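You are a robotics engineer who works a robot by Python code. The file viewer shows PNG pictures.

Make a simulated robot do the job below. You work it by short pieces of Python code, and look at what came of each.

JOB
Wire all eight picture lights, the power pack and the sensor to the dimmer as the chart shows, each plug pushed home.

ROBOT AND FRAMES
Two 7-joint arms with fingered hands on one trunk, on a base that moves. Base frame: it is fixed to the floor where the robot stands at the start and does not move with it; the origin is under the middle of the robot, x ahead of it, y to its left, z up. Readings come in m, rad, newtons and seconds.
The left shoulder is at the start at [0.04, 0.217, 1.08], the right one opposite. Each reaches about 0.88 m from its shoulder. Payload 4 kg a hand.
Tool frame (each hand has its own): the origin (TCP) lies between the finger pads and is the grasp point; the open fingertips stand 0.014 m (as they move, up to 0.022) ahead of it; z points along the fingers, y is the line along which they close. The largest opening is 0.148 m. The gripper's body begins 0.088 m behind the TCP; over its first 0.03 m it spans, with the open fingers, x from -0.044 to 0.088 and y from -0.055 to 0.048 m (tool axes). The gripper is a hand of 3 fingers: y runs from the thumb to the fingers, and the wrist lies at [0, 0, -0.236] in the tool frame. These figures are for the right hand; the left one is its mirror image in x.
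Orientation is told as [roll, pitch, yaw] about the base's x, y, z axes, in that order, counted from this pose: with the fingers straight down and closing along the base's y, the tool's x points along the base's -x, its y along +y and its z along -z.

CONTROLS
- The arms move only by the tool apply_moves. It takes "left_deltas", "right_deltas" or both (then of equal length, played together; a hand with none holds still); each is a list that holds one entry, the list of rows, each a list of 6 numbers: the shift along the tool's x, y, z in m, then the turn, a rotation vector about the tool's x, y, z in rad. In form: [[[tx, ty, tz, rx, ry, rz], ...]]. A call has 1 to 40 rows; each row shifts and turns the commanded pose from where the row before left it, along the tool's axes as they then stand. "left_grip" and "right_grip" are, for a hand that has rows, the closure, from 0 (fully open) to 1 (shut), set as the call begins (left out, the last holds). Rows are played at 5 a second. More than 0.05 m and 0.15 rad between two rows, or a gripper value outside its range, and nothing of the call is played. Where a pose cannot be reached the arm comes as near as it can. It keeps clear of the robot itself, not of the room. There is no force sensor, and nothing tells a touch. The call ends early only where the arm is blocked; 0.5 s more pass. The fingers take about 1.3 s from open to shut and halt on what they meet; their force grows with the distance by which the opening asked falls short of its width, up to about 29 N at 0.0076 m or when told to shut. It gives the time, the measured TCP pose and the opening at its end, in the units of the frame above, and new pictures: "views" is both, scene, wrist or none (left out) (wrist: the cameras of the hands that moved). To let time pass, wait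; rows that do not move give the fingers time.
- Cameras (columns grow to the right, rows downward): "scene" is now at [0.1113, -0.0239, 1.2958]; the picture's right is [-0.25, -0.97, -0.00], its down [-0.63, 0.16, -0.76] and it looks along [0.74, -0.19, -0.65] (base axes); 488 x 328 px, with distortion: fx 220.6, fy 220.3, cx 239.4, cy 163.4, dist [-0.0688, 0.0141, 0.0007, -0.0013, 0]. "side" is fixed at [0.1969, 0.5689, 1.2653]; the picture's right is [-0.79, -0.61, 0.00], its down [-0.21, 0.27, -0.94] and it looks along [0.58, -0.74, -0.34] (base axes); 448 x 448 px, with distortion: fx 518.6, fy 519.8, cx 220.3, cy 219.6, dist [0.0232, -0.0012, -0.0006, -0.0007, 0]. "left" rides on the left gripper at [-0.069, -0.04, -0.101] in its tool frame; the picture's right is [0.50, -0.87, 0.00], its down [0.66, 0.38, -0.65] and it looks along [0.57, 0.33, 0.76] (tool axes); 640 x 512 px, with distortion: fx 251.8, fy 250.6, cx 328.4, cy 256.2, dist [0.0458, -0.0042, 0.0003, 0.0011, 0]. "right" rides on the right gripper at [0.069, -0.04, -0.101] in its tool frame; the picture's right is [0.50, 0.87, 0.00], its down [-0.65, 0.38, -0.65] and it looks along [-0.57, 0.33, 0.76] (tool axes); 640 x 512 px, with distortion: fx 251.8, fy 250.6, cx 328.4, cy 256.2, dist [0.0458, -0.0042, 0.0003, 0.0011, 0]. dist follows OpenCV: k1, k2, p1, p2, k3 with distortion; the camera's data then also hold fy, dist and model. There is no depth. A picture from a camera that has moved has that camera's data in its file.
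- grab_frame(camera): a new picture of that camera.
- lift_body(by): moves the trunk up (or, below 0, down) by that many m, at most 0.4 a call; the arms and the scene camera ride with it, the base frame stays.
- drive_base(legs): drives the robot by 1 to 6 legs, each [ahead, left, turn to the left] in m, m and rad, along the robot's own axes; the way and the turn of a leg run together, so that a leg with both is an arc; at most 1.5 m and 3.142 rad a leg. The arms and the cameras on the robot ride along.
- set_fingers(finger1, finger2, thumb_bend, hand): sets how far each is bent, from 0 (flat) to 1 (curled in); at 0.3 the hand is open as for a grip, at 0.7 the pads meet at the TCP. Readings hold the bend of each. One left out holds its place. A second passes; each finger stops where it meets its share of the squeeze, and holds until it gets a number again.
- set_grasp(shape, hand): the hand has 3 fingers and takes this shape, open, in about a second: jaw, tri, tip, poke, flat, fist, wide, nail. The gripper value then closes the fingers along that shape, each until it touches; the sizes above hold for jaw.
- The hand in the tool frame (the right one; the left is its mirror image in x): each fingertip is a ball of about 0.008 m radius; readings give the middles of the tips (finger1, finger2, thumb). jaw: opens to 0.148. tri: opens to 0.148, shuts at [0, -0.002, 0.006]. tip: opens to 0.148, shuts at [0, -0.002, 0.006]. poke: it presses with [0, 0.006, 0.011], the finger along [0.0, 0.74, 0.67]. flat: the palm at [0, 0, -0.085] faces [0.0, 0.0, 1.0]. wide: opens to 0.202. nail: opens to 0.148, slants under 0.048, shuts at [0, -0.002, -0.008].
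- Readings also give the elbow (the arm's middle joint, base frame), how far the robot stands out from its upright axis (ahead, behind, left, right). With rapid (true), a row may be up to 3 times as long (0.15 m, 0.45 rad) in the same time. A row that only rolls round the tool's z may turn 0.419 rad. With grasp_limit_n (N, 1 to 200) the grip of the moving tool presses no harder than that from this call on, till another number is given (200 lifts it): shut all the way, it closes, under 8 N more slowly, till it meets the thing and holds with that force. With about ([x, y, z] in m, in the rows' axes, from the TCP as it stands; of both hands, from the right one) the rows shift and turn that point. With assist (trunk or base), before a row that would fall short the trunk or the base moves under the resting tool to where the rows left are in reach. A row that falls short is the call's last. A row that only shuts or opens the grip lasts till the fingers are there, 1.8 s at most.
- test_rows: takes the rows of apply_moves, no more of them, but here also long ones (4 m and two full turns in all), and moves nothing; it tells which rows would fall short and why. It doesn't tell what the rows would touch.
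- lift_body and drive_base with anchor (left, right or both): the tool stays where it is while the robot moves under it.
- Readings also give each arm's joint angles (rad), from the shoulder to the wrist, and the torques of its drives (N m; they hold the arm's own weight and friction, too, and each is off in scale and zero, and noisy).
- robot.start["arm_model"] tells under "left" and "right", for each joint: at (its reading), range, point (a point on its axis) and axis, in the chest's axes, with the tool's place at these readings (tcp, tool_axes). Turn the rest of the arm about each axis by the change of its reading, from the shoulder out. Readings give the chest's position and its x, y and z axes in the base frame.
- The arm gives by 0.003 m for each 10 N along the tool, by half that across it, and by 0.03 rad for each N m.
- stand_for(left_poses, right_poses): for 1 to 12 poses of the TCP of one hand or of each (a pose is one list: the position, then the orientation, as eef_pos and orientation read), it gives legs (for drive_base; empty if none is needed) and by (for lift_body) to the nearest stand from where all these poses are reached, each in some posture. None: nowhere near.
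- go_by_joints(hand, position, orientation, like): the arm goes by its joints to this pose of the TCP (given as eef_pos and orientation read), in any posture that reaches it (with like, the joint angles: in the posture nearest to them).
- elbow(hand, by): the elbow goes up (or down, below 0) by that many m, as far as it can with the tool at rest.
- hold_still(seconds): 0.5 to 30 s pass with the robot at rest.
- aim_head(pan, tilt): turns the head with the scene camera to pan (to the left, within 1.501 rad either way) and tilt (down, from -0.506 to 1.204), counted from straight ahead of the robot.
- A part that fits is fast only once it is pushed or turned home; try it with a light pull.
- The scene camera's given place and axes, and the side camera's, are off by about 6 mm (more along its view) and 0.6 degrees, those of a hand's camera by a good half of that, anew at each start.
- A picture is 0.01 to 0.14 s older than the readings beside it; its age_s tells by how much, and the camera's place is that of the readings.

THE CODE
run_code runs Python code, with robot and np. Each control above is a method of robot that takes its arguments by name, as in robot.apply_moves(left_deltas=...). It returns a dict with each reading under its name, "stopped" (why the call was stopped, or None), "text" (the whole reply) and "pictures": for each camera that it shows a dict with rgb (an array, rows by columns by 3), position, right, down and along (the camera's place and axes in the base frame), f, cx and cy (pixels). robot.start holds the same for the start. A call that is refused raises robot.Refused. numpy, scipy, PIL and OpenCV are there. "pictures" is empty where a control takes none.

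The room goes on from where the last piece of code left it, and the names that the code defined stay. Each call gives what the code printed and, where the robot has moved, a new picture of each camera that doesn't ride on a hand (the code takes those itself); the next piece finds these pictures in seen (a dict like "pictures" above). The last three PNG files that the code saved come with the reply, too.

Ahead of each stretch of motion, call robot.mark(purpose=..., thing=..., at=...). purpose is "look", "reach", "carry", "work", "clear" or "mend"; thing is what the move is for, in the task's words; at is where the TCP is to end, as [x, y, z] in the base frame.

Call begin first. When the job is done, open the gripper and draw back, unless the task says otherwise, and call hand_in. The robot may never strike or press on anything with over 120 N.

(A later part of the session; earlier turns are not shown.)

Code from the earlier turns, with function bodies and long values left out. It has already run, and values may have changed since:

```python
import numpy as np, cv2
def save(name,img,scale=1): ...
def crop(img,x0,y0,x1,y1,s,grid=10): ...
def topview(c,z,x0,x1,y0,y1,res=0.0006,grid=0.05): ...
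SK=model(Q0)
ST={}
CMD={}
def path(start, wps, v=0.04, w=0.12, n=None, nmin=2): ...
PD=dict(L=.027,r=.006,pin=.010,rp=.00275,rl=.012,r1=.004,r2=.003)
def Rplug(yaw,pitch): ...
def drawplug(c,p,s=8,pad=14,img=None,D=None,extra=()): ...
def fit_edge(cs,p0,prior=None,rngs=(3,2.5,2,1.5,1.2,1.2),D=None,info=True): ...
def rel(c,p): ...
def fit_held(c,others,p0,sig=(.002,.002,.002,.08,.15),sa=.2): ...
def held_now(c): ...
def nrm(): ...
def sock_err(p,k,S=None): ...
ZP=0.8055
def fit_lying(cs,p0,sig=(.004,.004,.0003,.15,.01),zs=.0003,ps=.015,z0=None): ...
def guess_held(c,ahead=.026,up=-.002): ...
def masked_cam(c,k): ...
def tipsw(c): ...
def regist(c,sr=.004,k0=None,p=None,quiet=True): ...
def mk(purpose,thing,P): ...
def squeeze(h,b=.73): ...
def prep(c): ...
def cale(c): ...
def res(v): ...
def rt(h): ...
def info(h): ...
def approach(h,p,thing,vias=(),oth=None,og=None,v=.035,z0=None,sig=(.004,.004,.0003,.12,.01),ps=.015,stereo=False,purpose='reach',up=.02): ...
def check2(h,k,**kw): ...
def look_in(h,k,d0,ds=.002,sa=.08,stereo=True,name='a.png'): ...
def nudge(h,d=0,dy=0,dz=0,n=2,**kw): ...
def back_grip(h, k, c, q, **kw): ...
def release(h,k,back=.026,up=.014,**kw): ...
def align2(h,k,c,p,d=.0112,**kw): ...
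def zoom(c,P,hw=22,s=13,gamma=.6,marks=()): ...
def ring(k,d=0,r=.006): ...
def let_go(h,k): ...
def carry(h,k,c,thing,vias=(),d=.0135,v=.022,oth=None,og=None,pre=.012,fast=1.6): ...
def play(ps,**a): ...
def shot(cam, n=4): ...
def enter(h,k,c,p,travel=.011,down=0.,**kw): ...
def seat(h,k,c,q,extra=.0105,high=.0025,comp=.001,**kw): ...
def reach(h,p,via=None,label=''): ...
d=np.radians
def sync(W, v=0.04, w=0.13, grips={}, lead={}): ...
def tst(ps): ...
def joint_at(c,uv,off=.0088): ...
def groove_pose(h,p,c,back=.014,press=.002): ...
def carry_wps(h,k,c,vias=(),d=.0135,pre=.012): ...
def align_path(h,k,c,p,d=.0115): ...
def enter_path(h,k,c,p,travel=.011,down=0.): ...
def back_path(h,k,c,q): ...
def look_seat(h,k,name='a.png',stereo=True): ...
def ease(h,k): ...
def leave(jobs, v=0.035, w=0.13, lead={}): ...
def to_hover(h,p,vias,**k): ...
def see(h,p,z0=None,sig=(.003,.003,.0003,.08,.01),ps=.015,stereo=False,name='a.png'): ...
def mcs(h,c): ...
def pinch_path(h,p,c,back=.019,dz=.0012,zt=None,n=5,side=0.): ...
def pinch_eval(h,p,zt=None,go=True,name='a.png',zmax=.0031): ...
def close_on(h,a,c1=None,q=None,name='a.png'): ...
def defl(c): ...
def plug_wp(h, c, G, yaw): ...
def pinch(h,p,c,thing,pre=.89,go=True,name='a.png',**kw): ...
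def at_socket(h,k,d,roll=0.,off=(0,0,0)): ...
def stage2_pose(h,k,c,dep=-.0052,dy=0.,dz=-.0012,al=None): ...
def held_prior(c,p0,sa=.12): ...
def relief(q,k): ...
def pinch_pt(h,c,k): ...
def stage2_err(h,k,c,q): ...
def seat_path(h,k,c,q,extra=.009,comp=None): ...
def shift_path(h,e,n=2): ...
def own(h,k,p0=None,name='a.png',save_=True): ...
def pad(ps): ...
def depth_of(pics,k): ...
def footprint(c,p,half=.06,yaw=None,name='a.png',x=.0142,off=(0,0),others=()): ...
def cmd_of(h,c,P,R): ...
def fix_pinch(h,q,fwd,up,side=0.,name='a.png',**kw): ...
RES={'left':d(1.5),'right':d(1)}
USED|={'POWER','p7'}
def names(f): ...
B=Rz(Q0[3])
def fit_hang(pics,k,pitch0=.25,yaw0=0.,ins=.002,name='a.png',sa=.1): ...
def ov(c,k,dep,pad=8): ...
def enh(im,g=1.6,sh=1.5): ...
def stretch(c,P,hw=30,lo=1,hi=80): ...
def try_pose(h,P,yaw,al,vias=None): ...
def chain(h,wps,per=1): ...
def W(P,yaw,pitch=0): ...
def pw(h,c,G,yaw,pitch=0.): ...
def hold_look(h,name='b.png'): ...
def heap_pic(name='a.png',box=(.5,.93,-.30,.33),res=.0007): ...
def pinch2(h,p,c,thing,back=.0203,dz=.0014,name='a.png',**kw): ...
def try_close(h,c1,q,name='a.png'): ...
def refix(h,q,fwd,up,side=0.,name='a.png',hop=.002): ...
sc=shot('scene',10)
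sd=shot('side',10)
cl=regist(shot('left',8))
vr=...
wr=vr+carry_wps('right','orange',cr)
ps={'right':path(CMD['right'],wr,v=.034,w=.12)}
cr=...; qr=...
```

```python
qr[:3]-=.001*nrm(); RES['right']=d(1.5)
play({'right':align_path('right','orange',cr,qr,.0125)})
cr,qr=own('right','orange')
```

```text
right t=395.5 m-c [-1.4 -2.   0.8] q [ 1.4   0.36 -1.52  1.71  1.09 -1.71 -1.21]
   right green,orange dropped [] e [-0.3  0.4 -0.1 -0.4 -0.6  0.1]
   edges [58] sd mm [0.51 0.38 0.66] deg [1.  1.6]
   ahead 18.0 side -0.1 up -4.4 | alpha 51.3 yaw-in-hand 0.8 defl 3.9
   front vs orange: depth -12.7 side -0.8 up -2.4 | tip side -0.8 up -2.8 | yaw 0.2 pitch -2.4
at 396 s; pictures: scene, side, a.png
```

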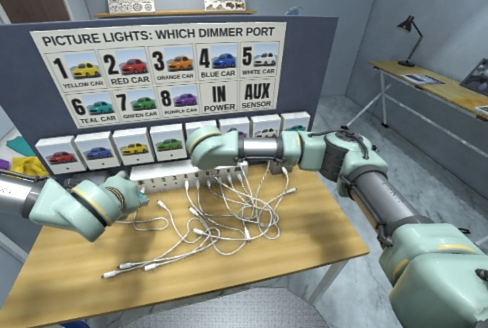

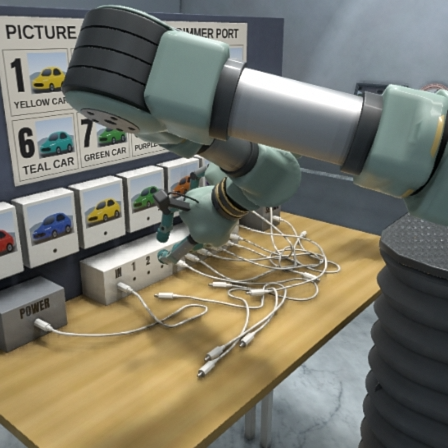

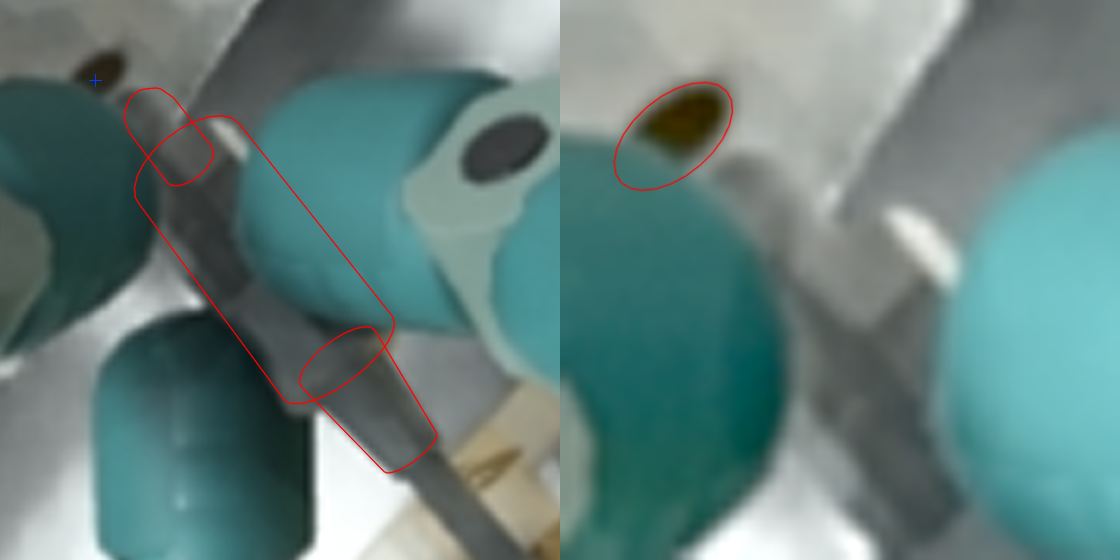

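```python
cr=shot('right',8); regist(cr,k0='orange',p=qr)
g=guess_held(cr,.0172,-.0033); print(rel(cr,g)); sock_err(g,'orange')
m=masked_cam(cr,'orange')
pr=lambda v:np.r_[(v[:3]-g[:3])/[.0007,.0008,.0004],(v[3:]-g[3:])/.03]
q=fit_edge([m],g,pr,rngs=(1.2,1.0,1.0)); print(rel(cr,q)); sock_err(q,'orange')
m2=masked_cam(stretch(cr,g[:3]-.012*nrm(),hw=20,hi=90),'orange')
save('a.png',np.hstack([drawplug(m2,g,pad=5,extra=[SK['orange']]),drawplug(m2,q,pad=5,extra=[SK['orange']])]),1.4)
```

```text
right green,orange dropped [] e [-0.3  0.4 -0.1 -0.5 -0.5  0.1]
ahead 17.2 side -0.0 up -3.3 | alpha 50.0 yaw-in-hand 0.0
   front vs orange: depth -13.4 side -0.7 up -0.9 | tip side -0.6 up -1.1 | yaw 1.0 pitch -1.1
   edges [72] sd mm [0.3  0.22 0.33] deg [0.7 1.3]
ahead 18.2 side 0.0 up -3.2 | alpha 49.9 yaw-in-hand -0.9
   front vs orange: depth -12.3 side -0.5 up -0.7 | tip side -0.1 up -0.9 | yaw 1.9 pitch -1.0
at 396 s; pictures: a.png
```

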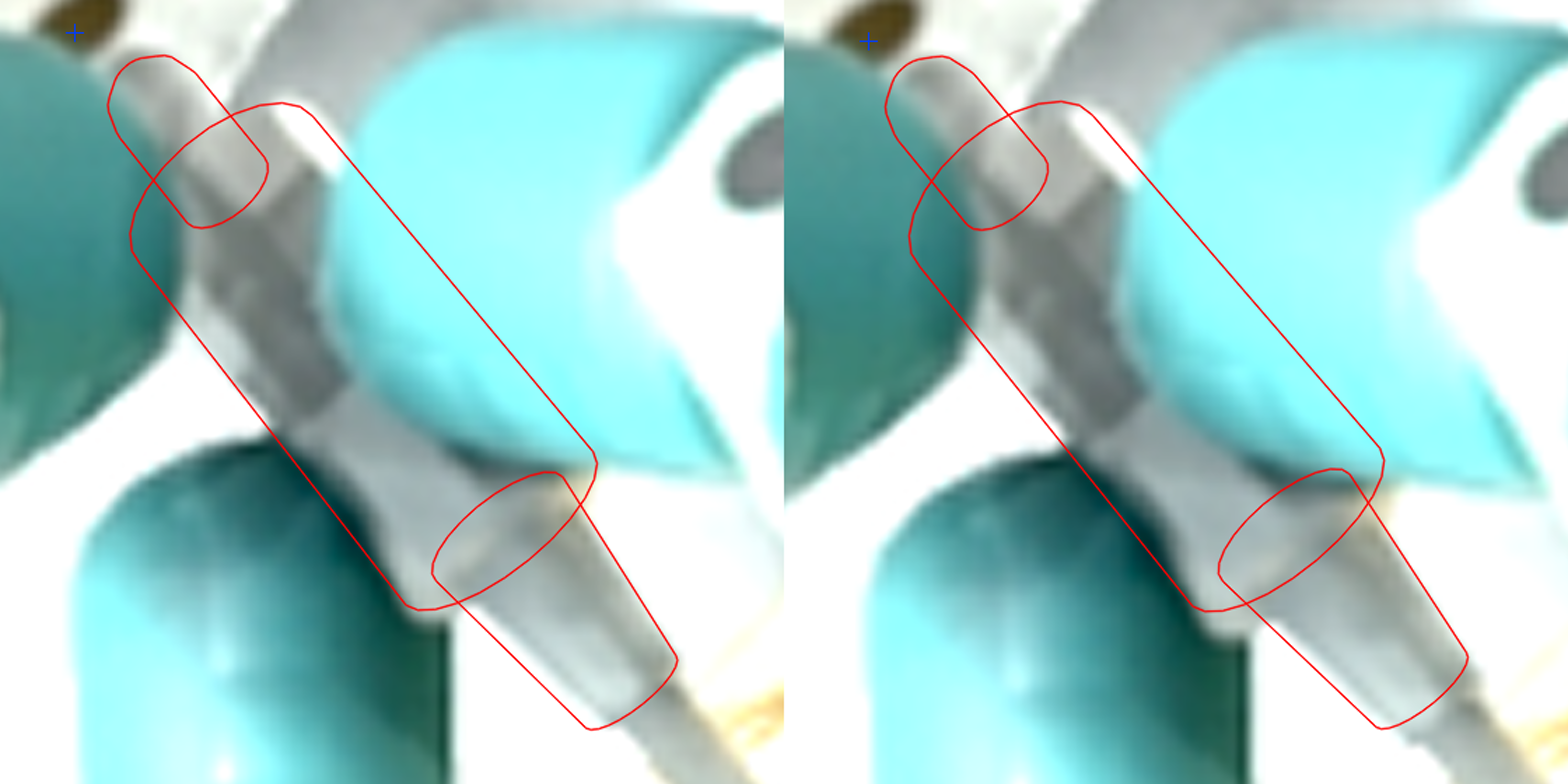

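```python
g2=g.copy(); g2[2]+=.0004; RES['right']=d(1)
pe=enter_path('right','orange',cr,g2,travel=.0105,down=0.); print([np.round((p[0]-CMD['right'][0])@B*1e3,1) for p in pe])
mk('work','cable plug into the orange light',pe[-1][0]); play({'right':pe})
cr,qr,osr=look_in('right','orange',-.0055,stereo=False); print(rt('right'))
save('b.png',zoom(cr,qr[:3],26,13,marks=[ring('orange',0,.0036)]))
```

```text
[array([0.4, 0.6, 0.1]), array([1.2, 0.6, 0.1]), array([2.9, 0.6, 0.1]), array([5.4, 0.6, 0.1]), array([8.4, 0.6, 0.1]), array([11.4,  0.6,  0.1]), array([13.5,  0.6,  0.1]), array([14.2,  0.6,  0.1])]
  right t=397.4 m-c [-6.  -1.   0.8] q [ 1.4   0.35 -1.52  1.67  1.06 -1.66 -1.24]
   right green dropped [] e [ 0.4 -0.2  0.2  0.3  0.6 -0. ]
   edges [74] sd mm [0.49 0.33 0.45] deg [2.1 3.4]
   front vs orange: depth -4.6 side 0.4 up -0.2 | tip side 0.2 up 0.2 | yaw -1.5 pitch 2.8
  defl 2.6 ahead 16.4 side 0.4 up -4.1 | alpha 46.9 yaw-in-hand 2.6 F 7.5 thumb gap -0.5
r [10.9 11.6] t [1.7 1.6] z [5.7 7. ]
at 397 s; pictures: scene, side, a.png, b.png
```

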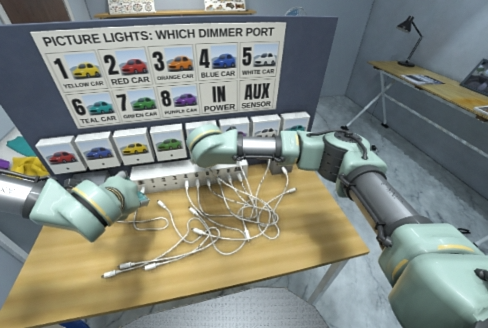

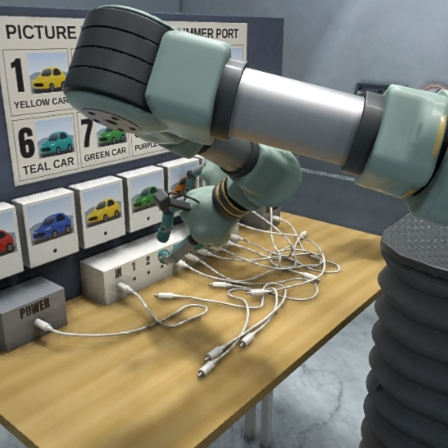

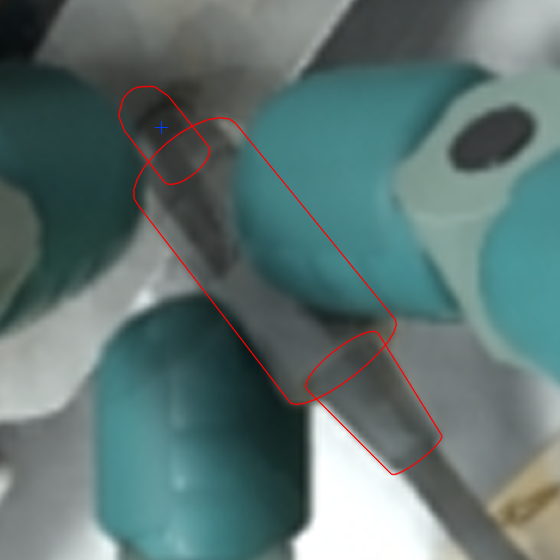

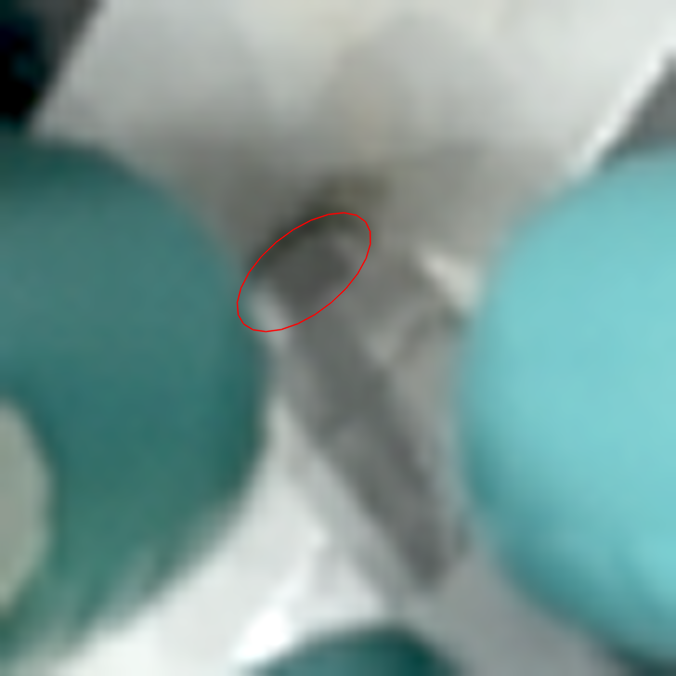

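```python
bp=back_path('right','orange',cr,qr); bp=[(P+[0,0,-.002*min(1,max(0,i-1)/3)],R) for i,(P,R) in enumerate(bp)]
play({'right':bp},right_grip=.85)
cr,qr,osr=look_in('right','orange',-.0055,sa=.12,stereo=False); e2=stage2_err('right','orange',cr,qr)
```

```text
right t=399.2 m-c [-1.9 -3.3  0.5] q [ 1.38  0.37 -1.52  1.75  1.06 -1.72 -1.17]
   right green dropped [] e [-0.3 -0.2 -0.1  0.3 -0.4  0.1]
   edges [85] sd mm [0.64 0.27 0.44] deg [1.8 2.7]
   front vs orange: depth -5.4 side -0.1 up -0.5 | tip side 0.2 up -0.1 | yaw 1.8 pitch 2.4
  defl 0.3 ahead 37.8 side 1.5 up 6.3 | alpha 47.5 yaw-in-hand -0.7 F 0.2 thumb gap 15.7
  relief [-38.3  -1.1  -1.9] hand should move [-0.2 -0.7  3.4]
at 399 s; pictures: scene, side, a.png
```

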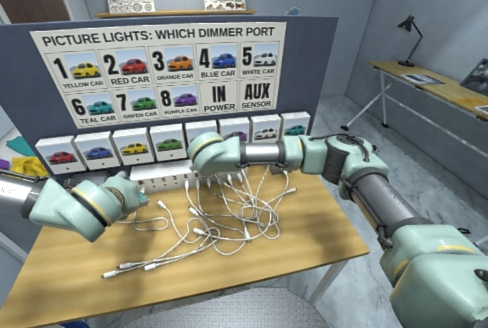

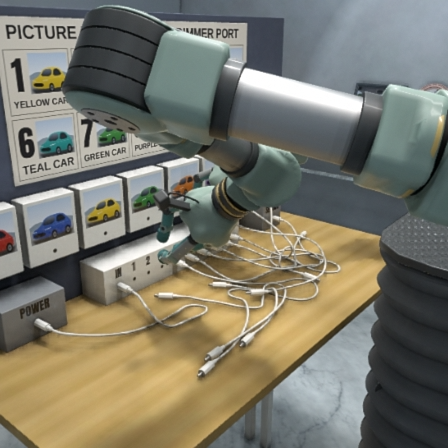

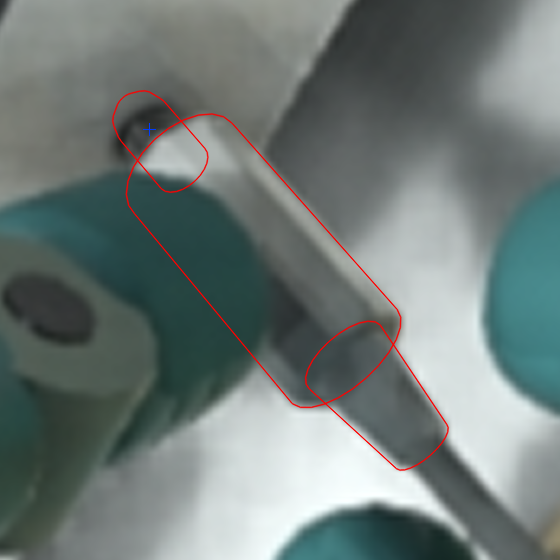

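```python
def seat(h,k,c,q,**kw):
    squeeze(h); c,q,_=look_in(h,k,-.005,sa=.1,stereo=False); print('  ',rt(h),np.round((tipsw(c)[:2].mean(0)-SK[k])@B*1e3,1))
    ps=seat_path(h,k,c,q,**kw); print('  ',np.round((ps[-1][0]-CMD[h][0])@B*1e3,1)); return c,q,ps
cr,qr,ps=seat('right','orange',cr,qr)
if 7<np.mean([abs(x) for x in np.array(ST['right_fingertips'])[:2,0]])*1e3<10:
    mk('work','cable plug home in the orange light',ps[-1][0]); play({'right':ps}); o=look_seat('right','orange',name='b.png',stereo=False); cr=o[0]
```

```text
tips [[7.3, 2.6, 4.3], [-8.0, 2.3, 5.1], [0.4, -19.2, 6.5]]
   right green dropped [] e [ 0.2  0.   0.1 -0.   0.3 -0. ]
   edges [38] sd mm [0.84 0.33 0.53] deg [3.2 4.5]
   front vs orange: depth -3.5 side 0.4 up 0.5 | tip side 0.3 up 0.1 | yaw -0.5 pitch -2.4
  defl 3.2 ahead 37.4 side -1.5 up 2.8 | alpha 52.2 yaw-in-hand 1.8 F 3.5 thumb gap 17.6
   r [7.6 8.1] t [1.4 2. ] z [4.3 5.1] [-41.   -0.7  -0.7]
   [18.6  1.3  0.5]
  right t=402.1 m-c [-10.4   1.1  -0.7] q [ 1.39  0.35 -1.52  1.68  1.05 -1.67 -1.23]
   right green dropped [] e [-0.6 -0.3 -0.1  0.4 -0.7  0.2]
   edges [56] sd mm [0.82 0.28 0.43] deg [2.1 2.8]
   front vs orange: depth 0.1 side 0.2 up 0.3 | tip side 0.1 up -0.6 | yaw -0.9 pitch -5.1
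  defl 1.3 ahead 28.9 side 2.3 up 7.1 | alpha 54.5 yaw-in-hand 2.2 F 16.1 thumb gap 3.0
   r [8.3 6.3] t [-0.3  0.6] z [5.3 2.9] pinch [-29.3   2.9  -4.2]
at 402 s; pictures: scene, side, a.png, b.png
```

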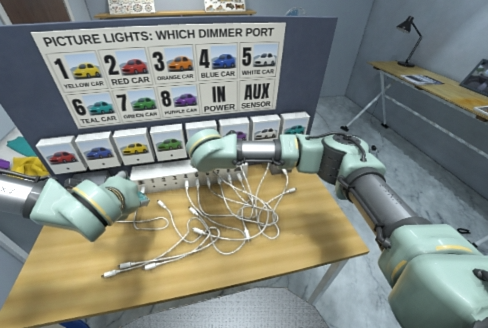

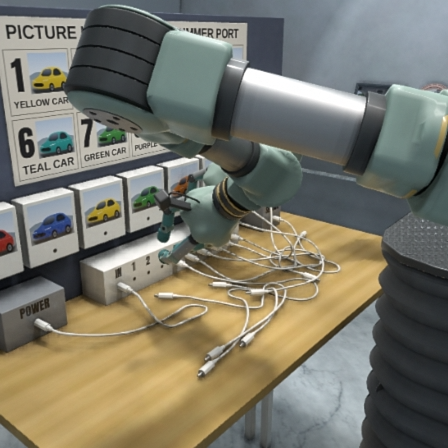

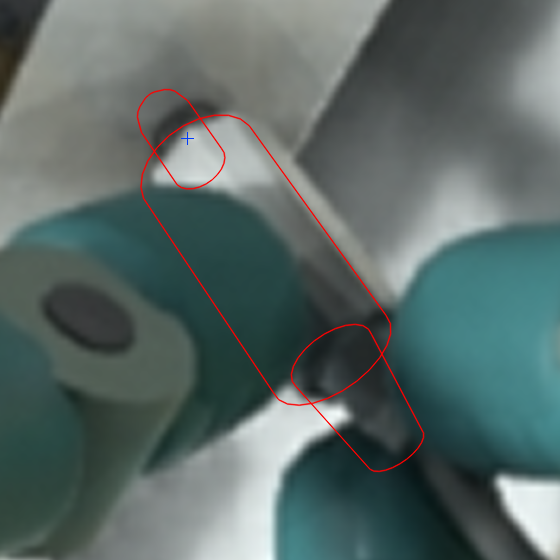

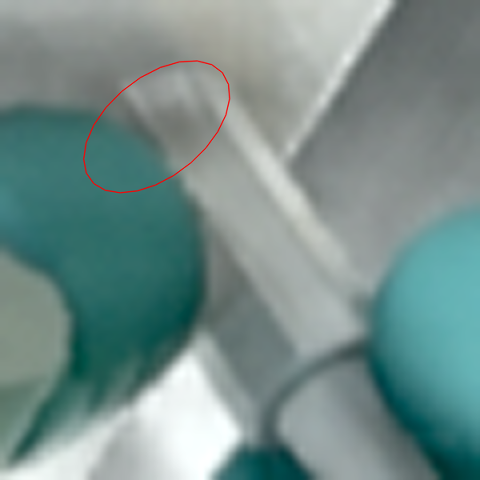

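```python
sc=shot('scene',8); sd=shot('side',8); cl=regist(shot('left',4))
pa,cs_=fit_lying([sd,sc],np.array([.817,-.028,ZP,d(35),0]))
wl=to_hover('left',pa,[((.76,-.04,.885),.7)])
ps=leave({'right':('orange',[W((.79,-.25,.99),0),W((.73,-.40,1.01),-3),W((.71,-.52,1.0),-5)]),'left':(None,wl)},v=.04,lead={'left':5})
if tst(ps):
    mk('reach','cable plug for port 2',wl[-1][0]); play(ps,right_grip=.84,left_grip=.875)
    cl,pa=see('left',pa)
    sc=shot('scene',8); save('b.png',topview(cale(sc),ZP,.49,.93,-.50,.20,res=.0005))
```

```text
left p1,p2,yellow,green dropped [] e [ 0.4 -0.8  1.5  0.6  0.7  0.1]
   edges [67, 33] sd mm [0.73 0.59 0.32] deg [2.2 0.8]
front [ 0.8128 -0.0312  0.8053] yaw 34.6 pitch -0.1
14 rows: every row is in reach
left fingertips at the last pose, as now bent (base frame): [[0.773, -0.04, 0.824], [0.79, -0.064, 0.823], [0.795, -0.043, 0.843]]
right fingertips at the last pose, as now bent (base frame): [[0.709, -0.529, 0.992], [0.71, -0.516, 0.996], [0.728, -0.524, 1.011]]
  right t=406.3 m-c [-2.6 -2.2 -2.5] q [ 1.37  1.39 -1.33  2.34  1.2  -1.42 -1.57]
  left t=406.3 m-c [-1.4  0.8 -2.5] q [ 1.65  0.04 -2.24  1.69  1.52 -1.87 -0.08]
   left p1,green dropped [] e [ 0.  -1.2  0.8  0.5 -0.4 -1.5]
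   edges [115] sd mm [0.33 0.08 0.31] deg [0.4 0.7]
front [ 0.813  -0.0307  0.8055] yaw 35.6 pitch 0.3
at 406 s; pictures: scene, side, a.png, b.png
```

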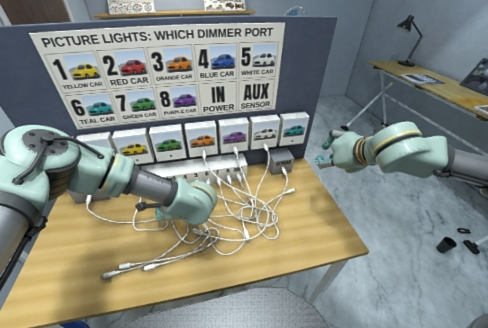

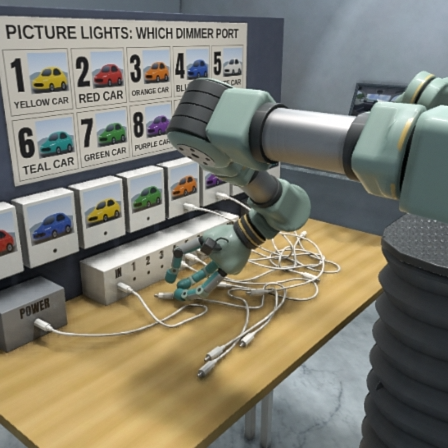

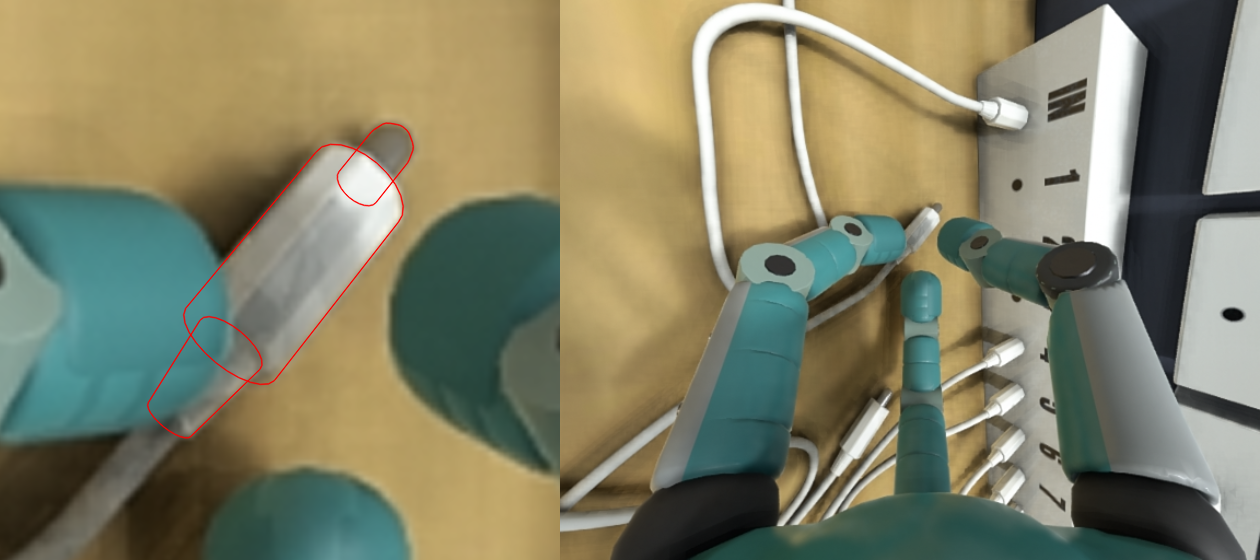

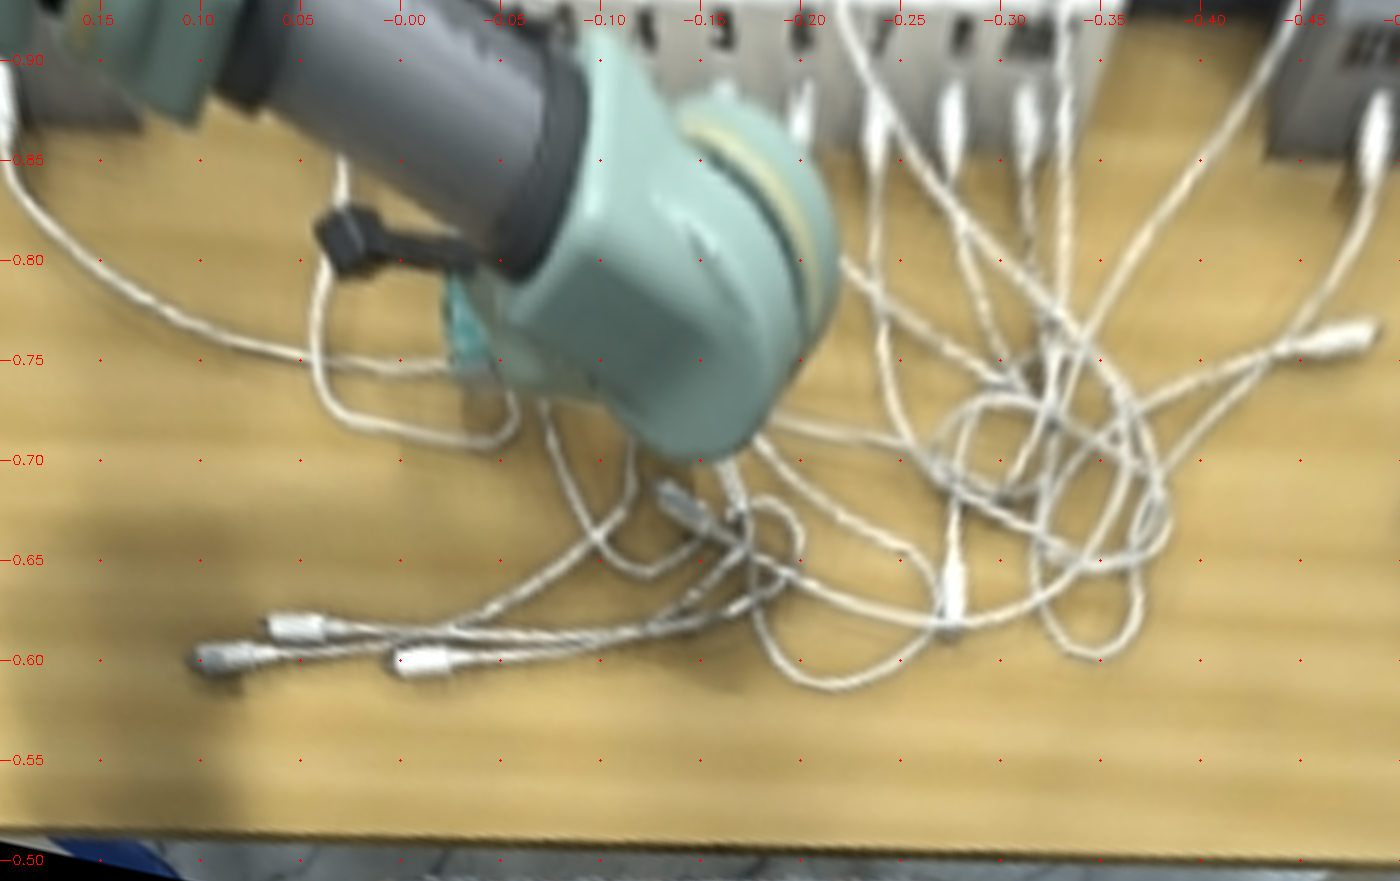

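```python
cl,ql,ok=pinch2('left',pa,cl,'cable plug for port 2',back=.0198,dz=.0014)
```

```text
settled m-c [-1.7 -0.5 -3.3]
  left t=407.8 m-c [-0.9 -0.3  0.6] q [ 1.56  0.1  -2.17  1.61  1.43 -1.89 -0.15]
   left p1,p3 dropped [] e [ 0.6 -1.2  0.4  0.8  0.6 -1. ]
   edges [111] sd mm [0.29 0.08 0.27] deg [0.4 0.6]
front [ 0.8128 -0.0306  0.8056] yaw 35.5 pitch 0.2
  settled m-c [-0.4 -0.6 -1.6]
  left before squeeze: behind 19.7 side 0.0 tips above axis 0.1 defl 1.9 yaw err -0.1
  NOT squeezed
at 408 s; pictures: scene, side, a.png
```

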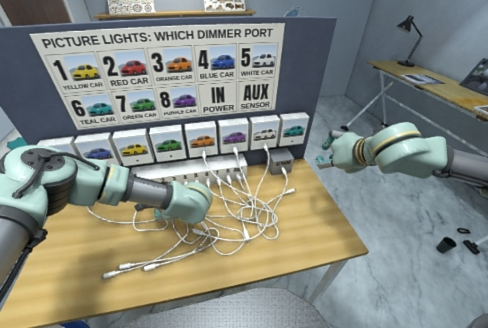

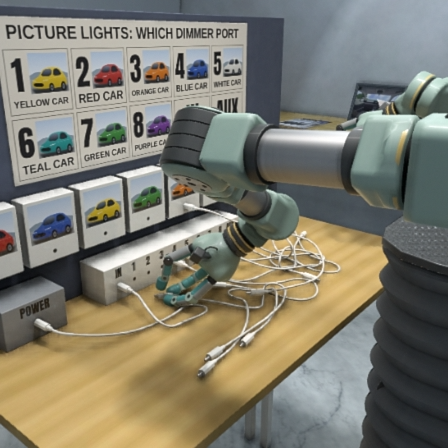

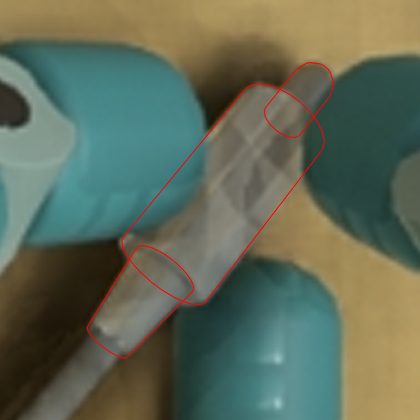

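```python
cl,ql=close_on('left',.0197,name='b.png'); print(rt('left')); RES['left']=0.
vl=[pw('left',cl,(.806,-.04,.816),28),pw('left',cl,(.815,-.05,.828),8)]
wl=vl+carry_wps('left','p2',cl,pre=.008)
ps={'left':path(CMD['left'],wl,v=.012,w=.08)}
if defl(cl)>2.8 and tst(ps):
    mk('carry','cable plug to port 2',wl[-1][0]); play(ps)
    cl,ql=own('left','p2')
```

```text
tips [[-10.7, 3.8, 6.7], [11.8, 3.6, 7.4], [0.6, -15.9, 5.6]]
   left p1,p3 dropped [] e [-0.3 -0.5 -0.2  0.3 -0.  -0.8]
   edges [97] sd mm [0.39 0.08 0.39] deg [0.5 0.8]
front [ 0.8156 -0.0288  0.8047] yaw 35.2 pitch 0.4 | ahead 19.6 side -1.3 up -2.0 | alpha 49.8 yaw-in-hand 0.3
  after squeeze: defl 3.7
r [11.2 12. ] t [2.1 2.8] z [6.7 7.4]
11 rows: every row is in reach
left fingertips at the last pose, as now bent (base frame): [[0.83, -0.044, 0.83], [0.83, -0.067, 0.83], [0.842, -0.056, 0.846]]
  left t=411.5 m-c [-0.3  0.5 -3.8] q [ 1.62  0.35 -2.17  1.81  0.85 -1.33 -0.79]
   left p1,p2 dropped [] e [-0.4  0.4 -0.4 -0.3 -0.1 -0.2]
   edges [103] sd mm [0.29 0.27 0.41] deg [0.6 0.8]
   ahead 20.1 side -1.3 up -2.9 | alpha 52.5 yaw-in-hand -0.6 defl 2.2
   front vs p2: depth -14.0 side -1.1 up -5.7 | tip side -1.0 up -6.2 | yaw 0.9 pitch -3.3
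at 412 s; pictures: scene, side, b.png, a.png
```

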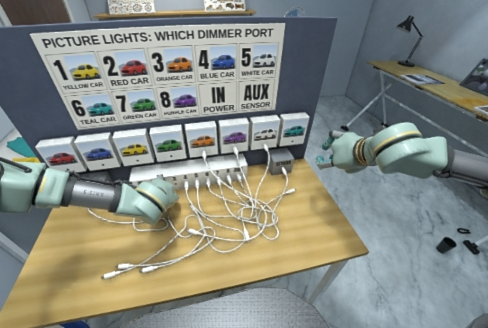

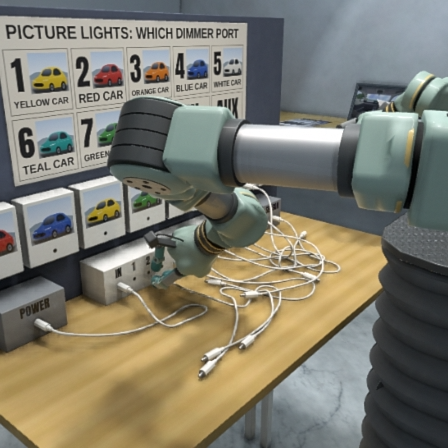

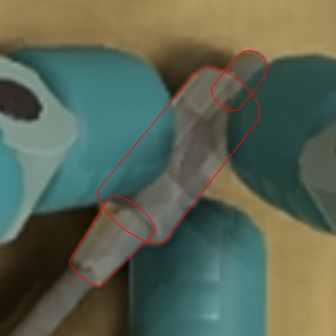

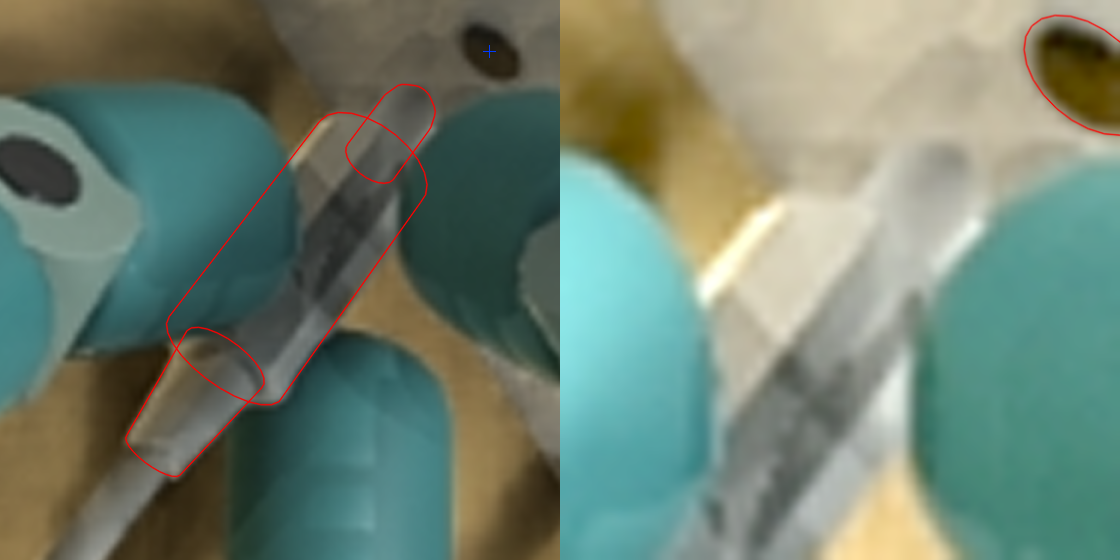

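```python
def tip_e(q,k): 
    X=Rplug(q[3],q[4])[:,0]; return (q[:3]+PD['pin']*X-SK[k])@B
play({'left':align_path('left','p2',cl,ql,.0125)})
cl,ql=own('left','p2',name='b.png')
if np.hypot(*tip_e(ql,'p2')[1:])<.0022 and defl(cl)>1:
    pe=enter_path('left','p2',cl,ql,travel=.0095,down=.0005); mk('work','cable plug into port 2',pe[-1][0]); play({'left':pe})
    cl,ql,osl=look_in('left','p2',-.0055,stereo=False); print(rt('left'))
```

```text
left t=412.6 m-c [-0.2 -0.3 -2.7] q [ 1.6   0.37 -2.17  1.84  0.76 -1.36 -0.75]
   left p1,p2,green dropped [] e [ 0.3 -0.  -0.1  0.2  0.9 -0.6]
   edges [96] sd mm [0.32 0.29 0.42] deg [0.6 1. ]
   ahead 20.1 side -1.4 up -2.9 | alpha 52.8 yaw-in-hand -0.4 defl 2.3
   front vs p2: depth -12.3 side -0.4 up -1.2 | tip side -0.5 up -1.2 | yaw -0.3 pitch -0.2
  left t=414.4 m-c [ 0.4  0.5 -2.4] q [ 1.6   0.36 -2.17  1.79  0.77 -1.34 -0.78]
   left p1,p3,green dropped [] e [-0.  -0.2  0.8 -1.3 -0.6 -1.1]
   edges [22] sd mm [0.89 0.52 0.6 ] deg [2.3 3.8]
   front vs p2: depth -6.3 side 0.4 up -0.4 | tip side -0.1 up 0.1 | yaw -3.4 pitch 2.8
  defl -1.8 ahead 14.6 side -2.5 up -6.0 | alpha 50.0 yaw-in-hand 3.1 F 0.4 thumb gap 0.3
r [7.8 7.8] t [-0.8 -1.1] z [5.7 4.4]
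at 415 s; pictures: scene, side, b.png, a.png
```

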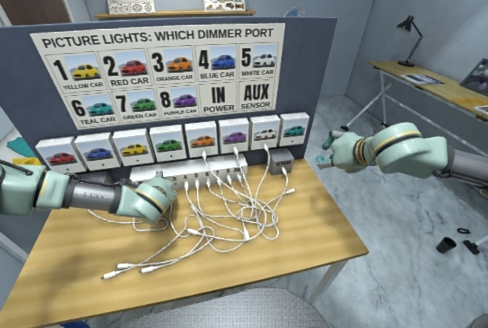

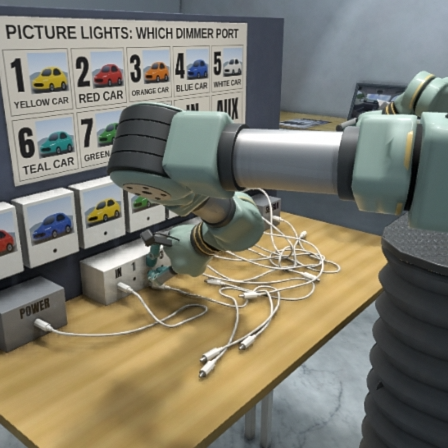

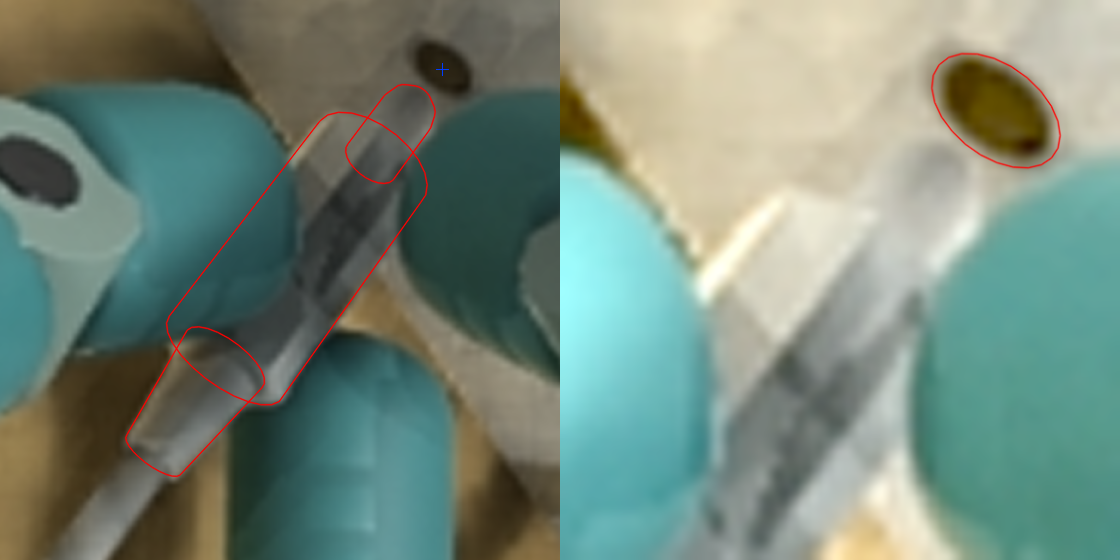

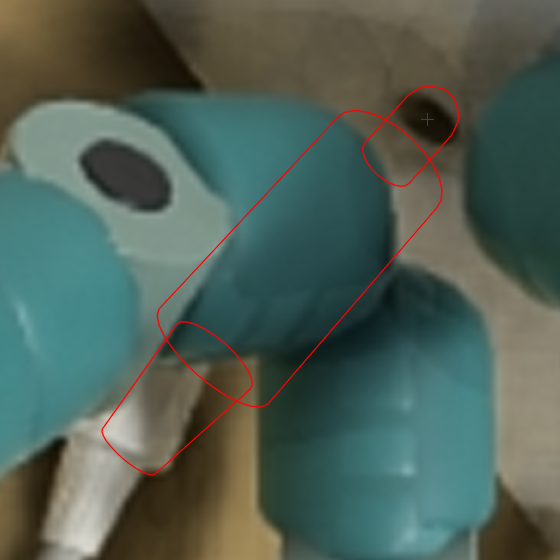

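```python
USED.discard('p2')
Pc,Rc=CMD['left']
wl=[(Pc+[-.03,.003,.03],Rc),W((.78,.04,.93),-8),W((.76,.15,.95),-20)]
wr=[W((.72,-.36,1.02),-3),W((.745,-.20,1.02),0)]
ps=sync({'left':wl,'right':wr},v=.035)
if tst(ps):
    mk('mend','cable plug for port 2',(.83,-.055,.81)); play(ps,left_grip=.875,right_grip=.875)
    sc=shot('scene',8); sd=shot('side',8); cr=regist(shot('right',6)); cl=regist(shot('left',6))
    save('a.png',np.hstack([cl['rgb'],cr['rgb']]),1.3); save('b.png',topview(cale(sd),ZP,.55,.90,-.28,.14,res=.0004)); save('c.png',depth_of([cr],'orange'))
```

```text
11 rows: every row is in reach
left fingertips at the last pose, as now bent (base frame): [[0.762, 0.155, 0.943], [0.758, 0.144, 0.943], [0.773, 0.145, 0.959]]
right fingertips at the last pose, as now bent (base frame): [[0.741, -0.22, 1.008], [0.741, -0.184, 1.009], [0.759, -0.202, 1.031]]
  left t=418.3 m-c [-1.1 -0.6 -0.9] q [ 1.9   1.18 -2.15  2.12  0.97 -0.74 -1.91]
  right t=418.3 m-c [-2.2 -1.8 -0.1] q [ 1.62  0.42 -1.54  2.2   1.52 -2.16 -0.69]
   right p1,p2,p3 dropped [] e [ 0.1 -0.2  0.1  0.6  0.   0.4]
   left blue,yellow,green dropped [] e [-0.2  0.6  0.7 -0.8  1.  -1.4]
   front vs orange: depth -0.4 side 0.3 up 0.1 | tip side 0.2 up 0.0 | yaw -0.7 pitch -0.4
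at 418 s; pictures: scene, side, a.png, b.png, c.png
```

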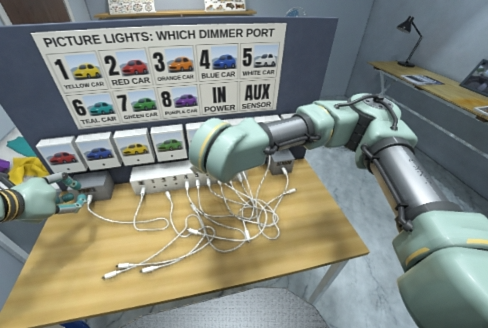

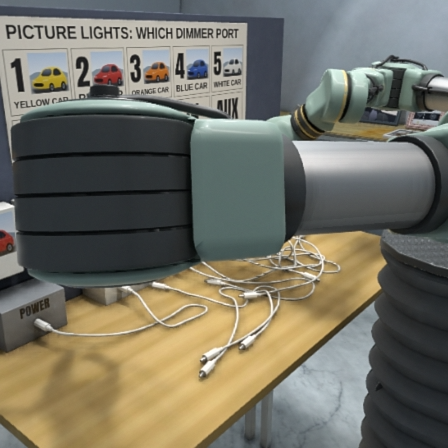

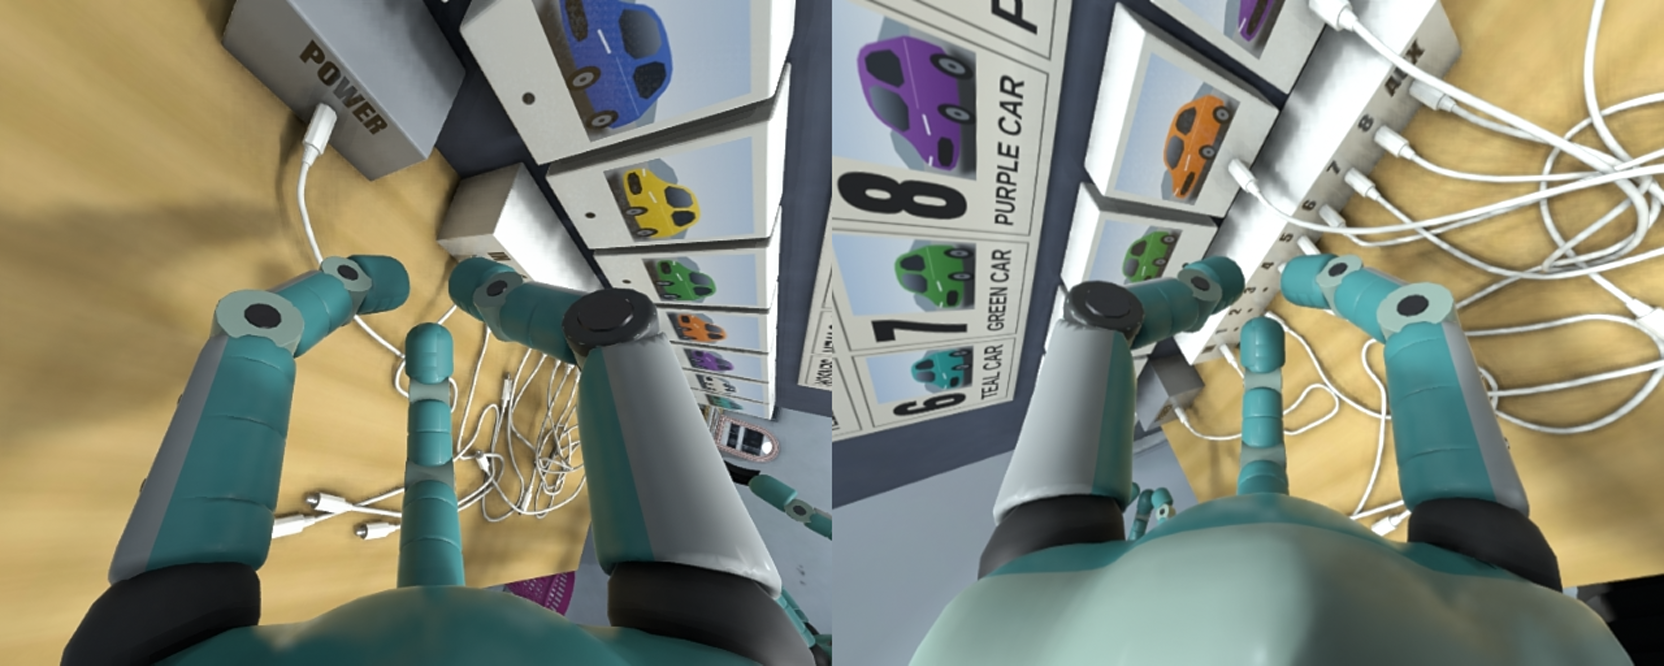

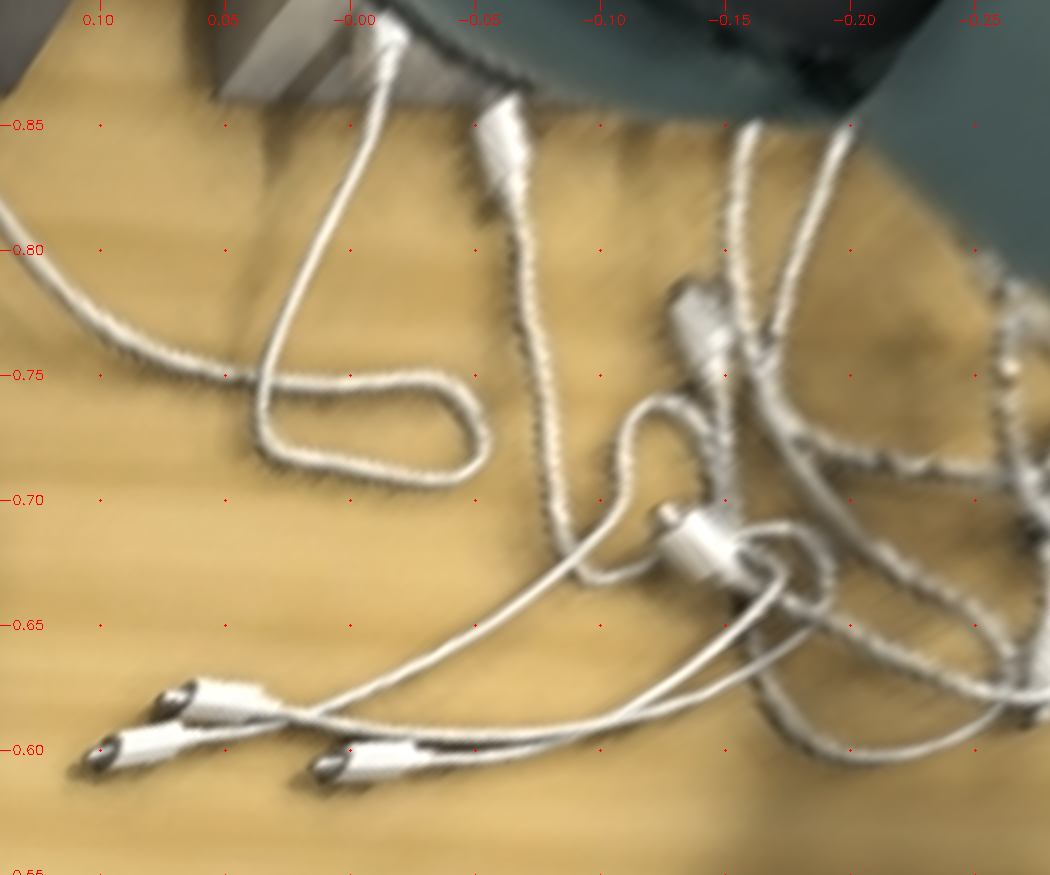

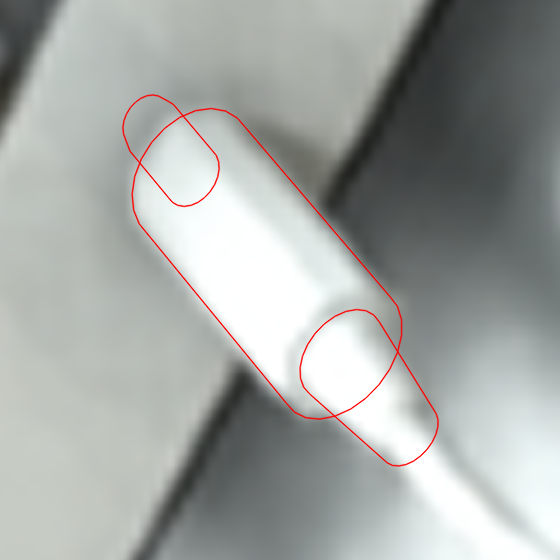

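```python
pa,cs_=fit_lying([sc,sd],np.array([.851,-.056,ZP,d(8),0]))
wr=to_hover('right',pa,[((.77,-.10,.96),.5),((.795,-.065,.88),1.)])
ps={'right':path(CMD['right'],wr,v=.03)}
if tst(ps):
    mk('mend','cable plug for port 2',wr[-1][0]); play(ps); cr,pa=see('right',pa)
```

```text
edges [25, 48] sd mm [1.05 0.76 0.33] deg [2.5 0.8]
front [ 0.8524 -0.0557  0.8056] yaw 14.1 pitch 0.2
11 rows: every row is in reach
right fingertips at the last pose, as now bent (base frame): [[0.817, -0.081, 0.825], [0.81, -0.052, 0.825], [0.83, -0.062, 0.845]]
  right t=421.0 m-c [-2.  -2.2  0.4] q [ 1.24  0.15 -1.67  1.61  0.78 -1.47 -1.25]
   right p2,p3,red,blue,yellow dropped ['p1'] e [-0.5  0.6  0.2 -1.   2.1  1.1]
   edges [93] sd mm [0.27 0.26 0.34] deg [0.5 0.8]
front [ 0.8518 -0.0549  0.8055] yaw 16.9 pitch 0.2
at 421 s; pictures: scene, side, a.png
```

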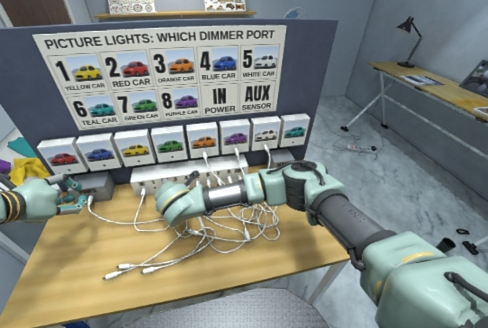

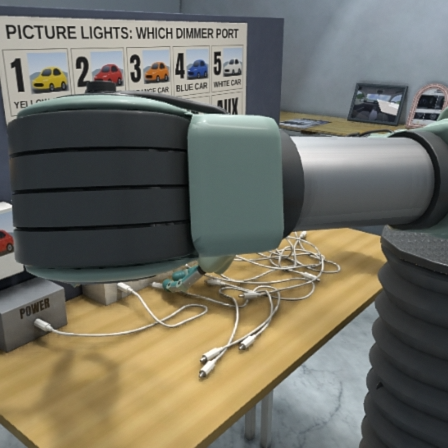

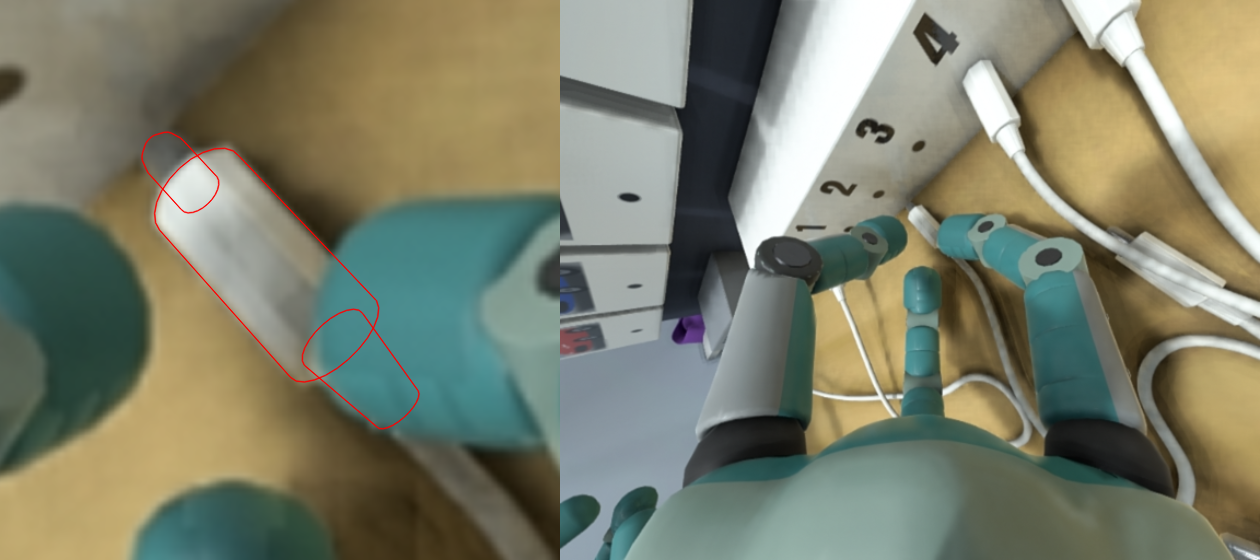

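```python
cr,qr,ok=pinch2('right',pa,cr,'cable plug for port 2',back=.021,dz=.0010)
```

```text
settled m-c [-2.1 -1.9 -0.7]
  right t=422.5 m-c [-1.7 -0.8  1.6] q [ 1.24  0.13 -1.69  1.5   0.74 -1.32 -1.35]
   right p2,p3,red,blue dropped [] e [-0.9  1.1  0.3 -0.7 -0.6 -1.7]
   edges [103] sd mm [0.18 0.23 0.28] deg [0.4 0.7]
front [ 0.8522 -0.0542  0.8055] yaw 16.3 pitch -0.3
  settled m-c [-1.3 -1.4  0.9]
  right before squeeze: behind 21.4 side -0.1 tips above axis 2.1 defl 0.3 yaw err 0.4
  NOT squeezed
at 424 s; pictures: scene, side, a.png
```

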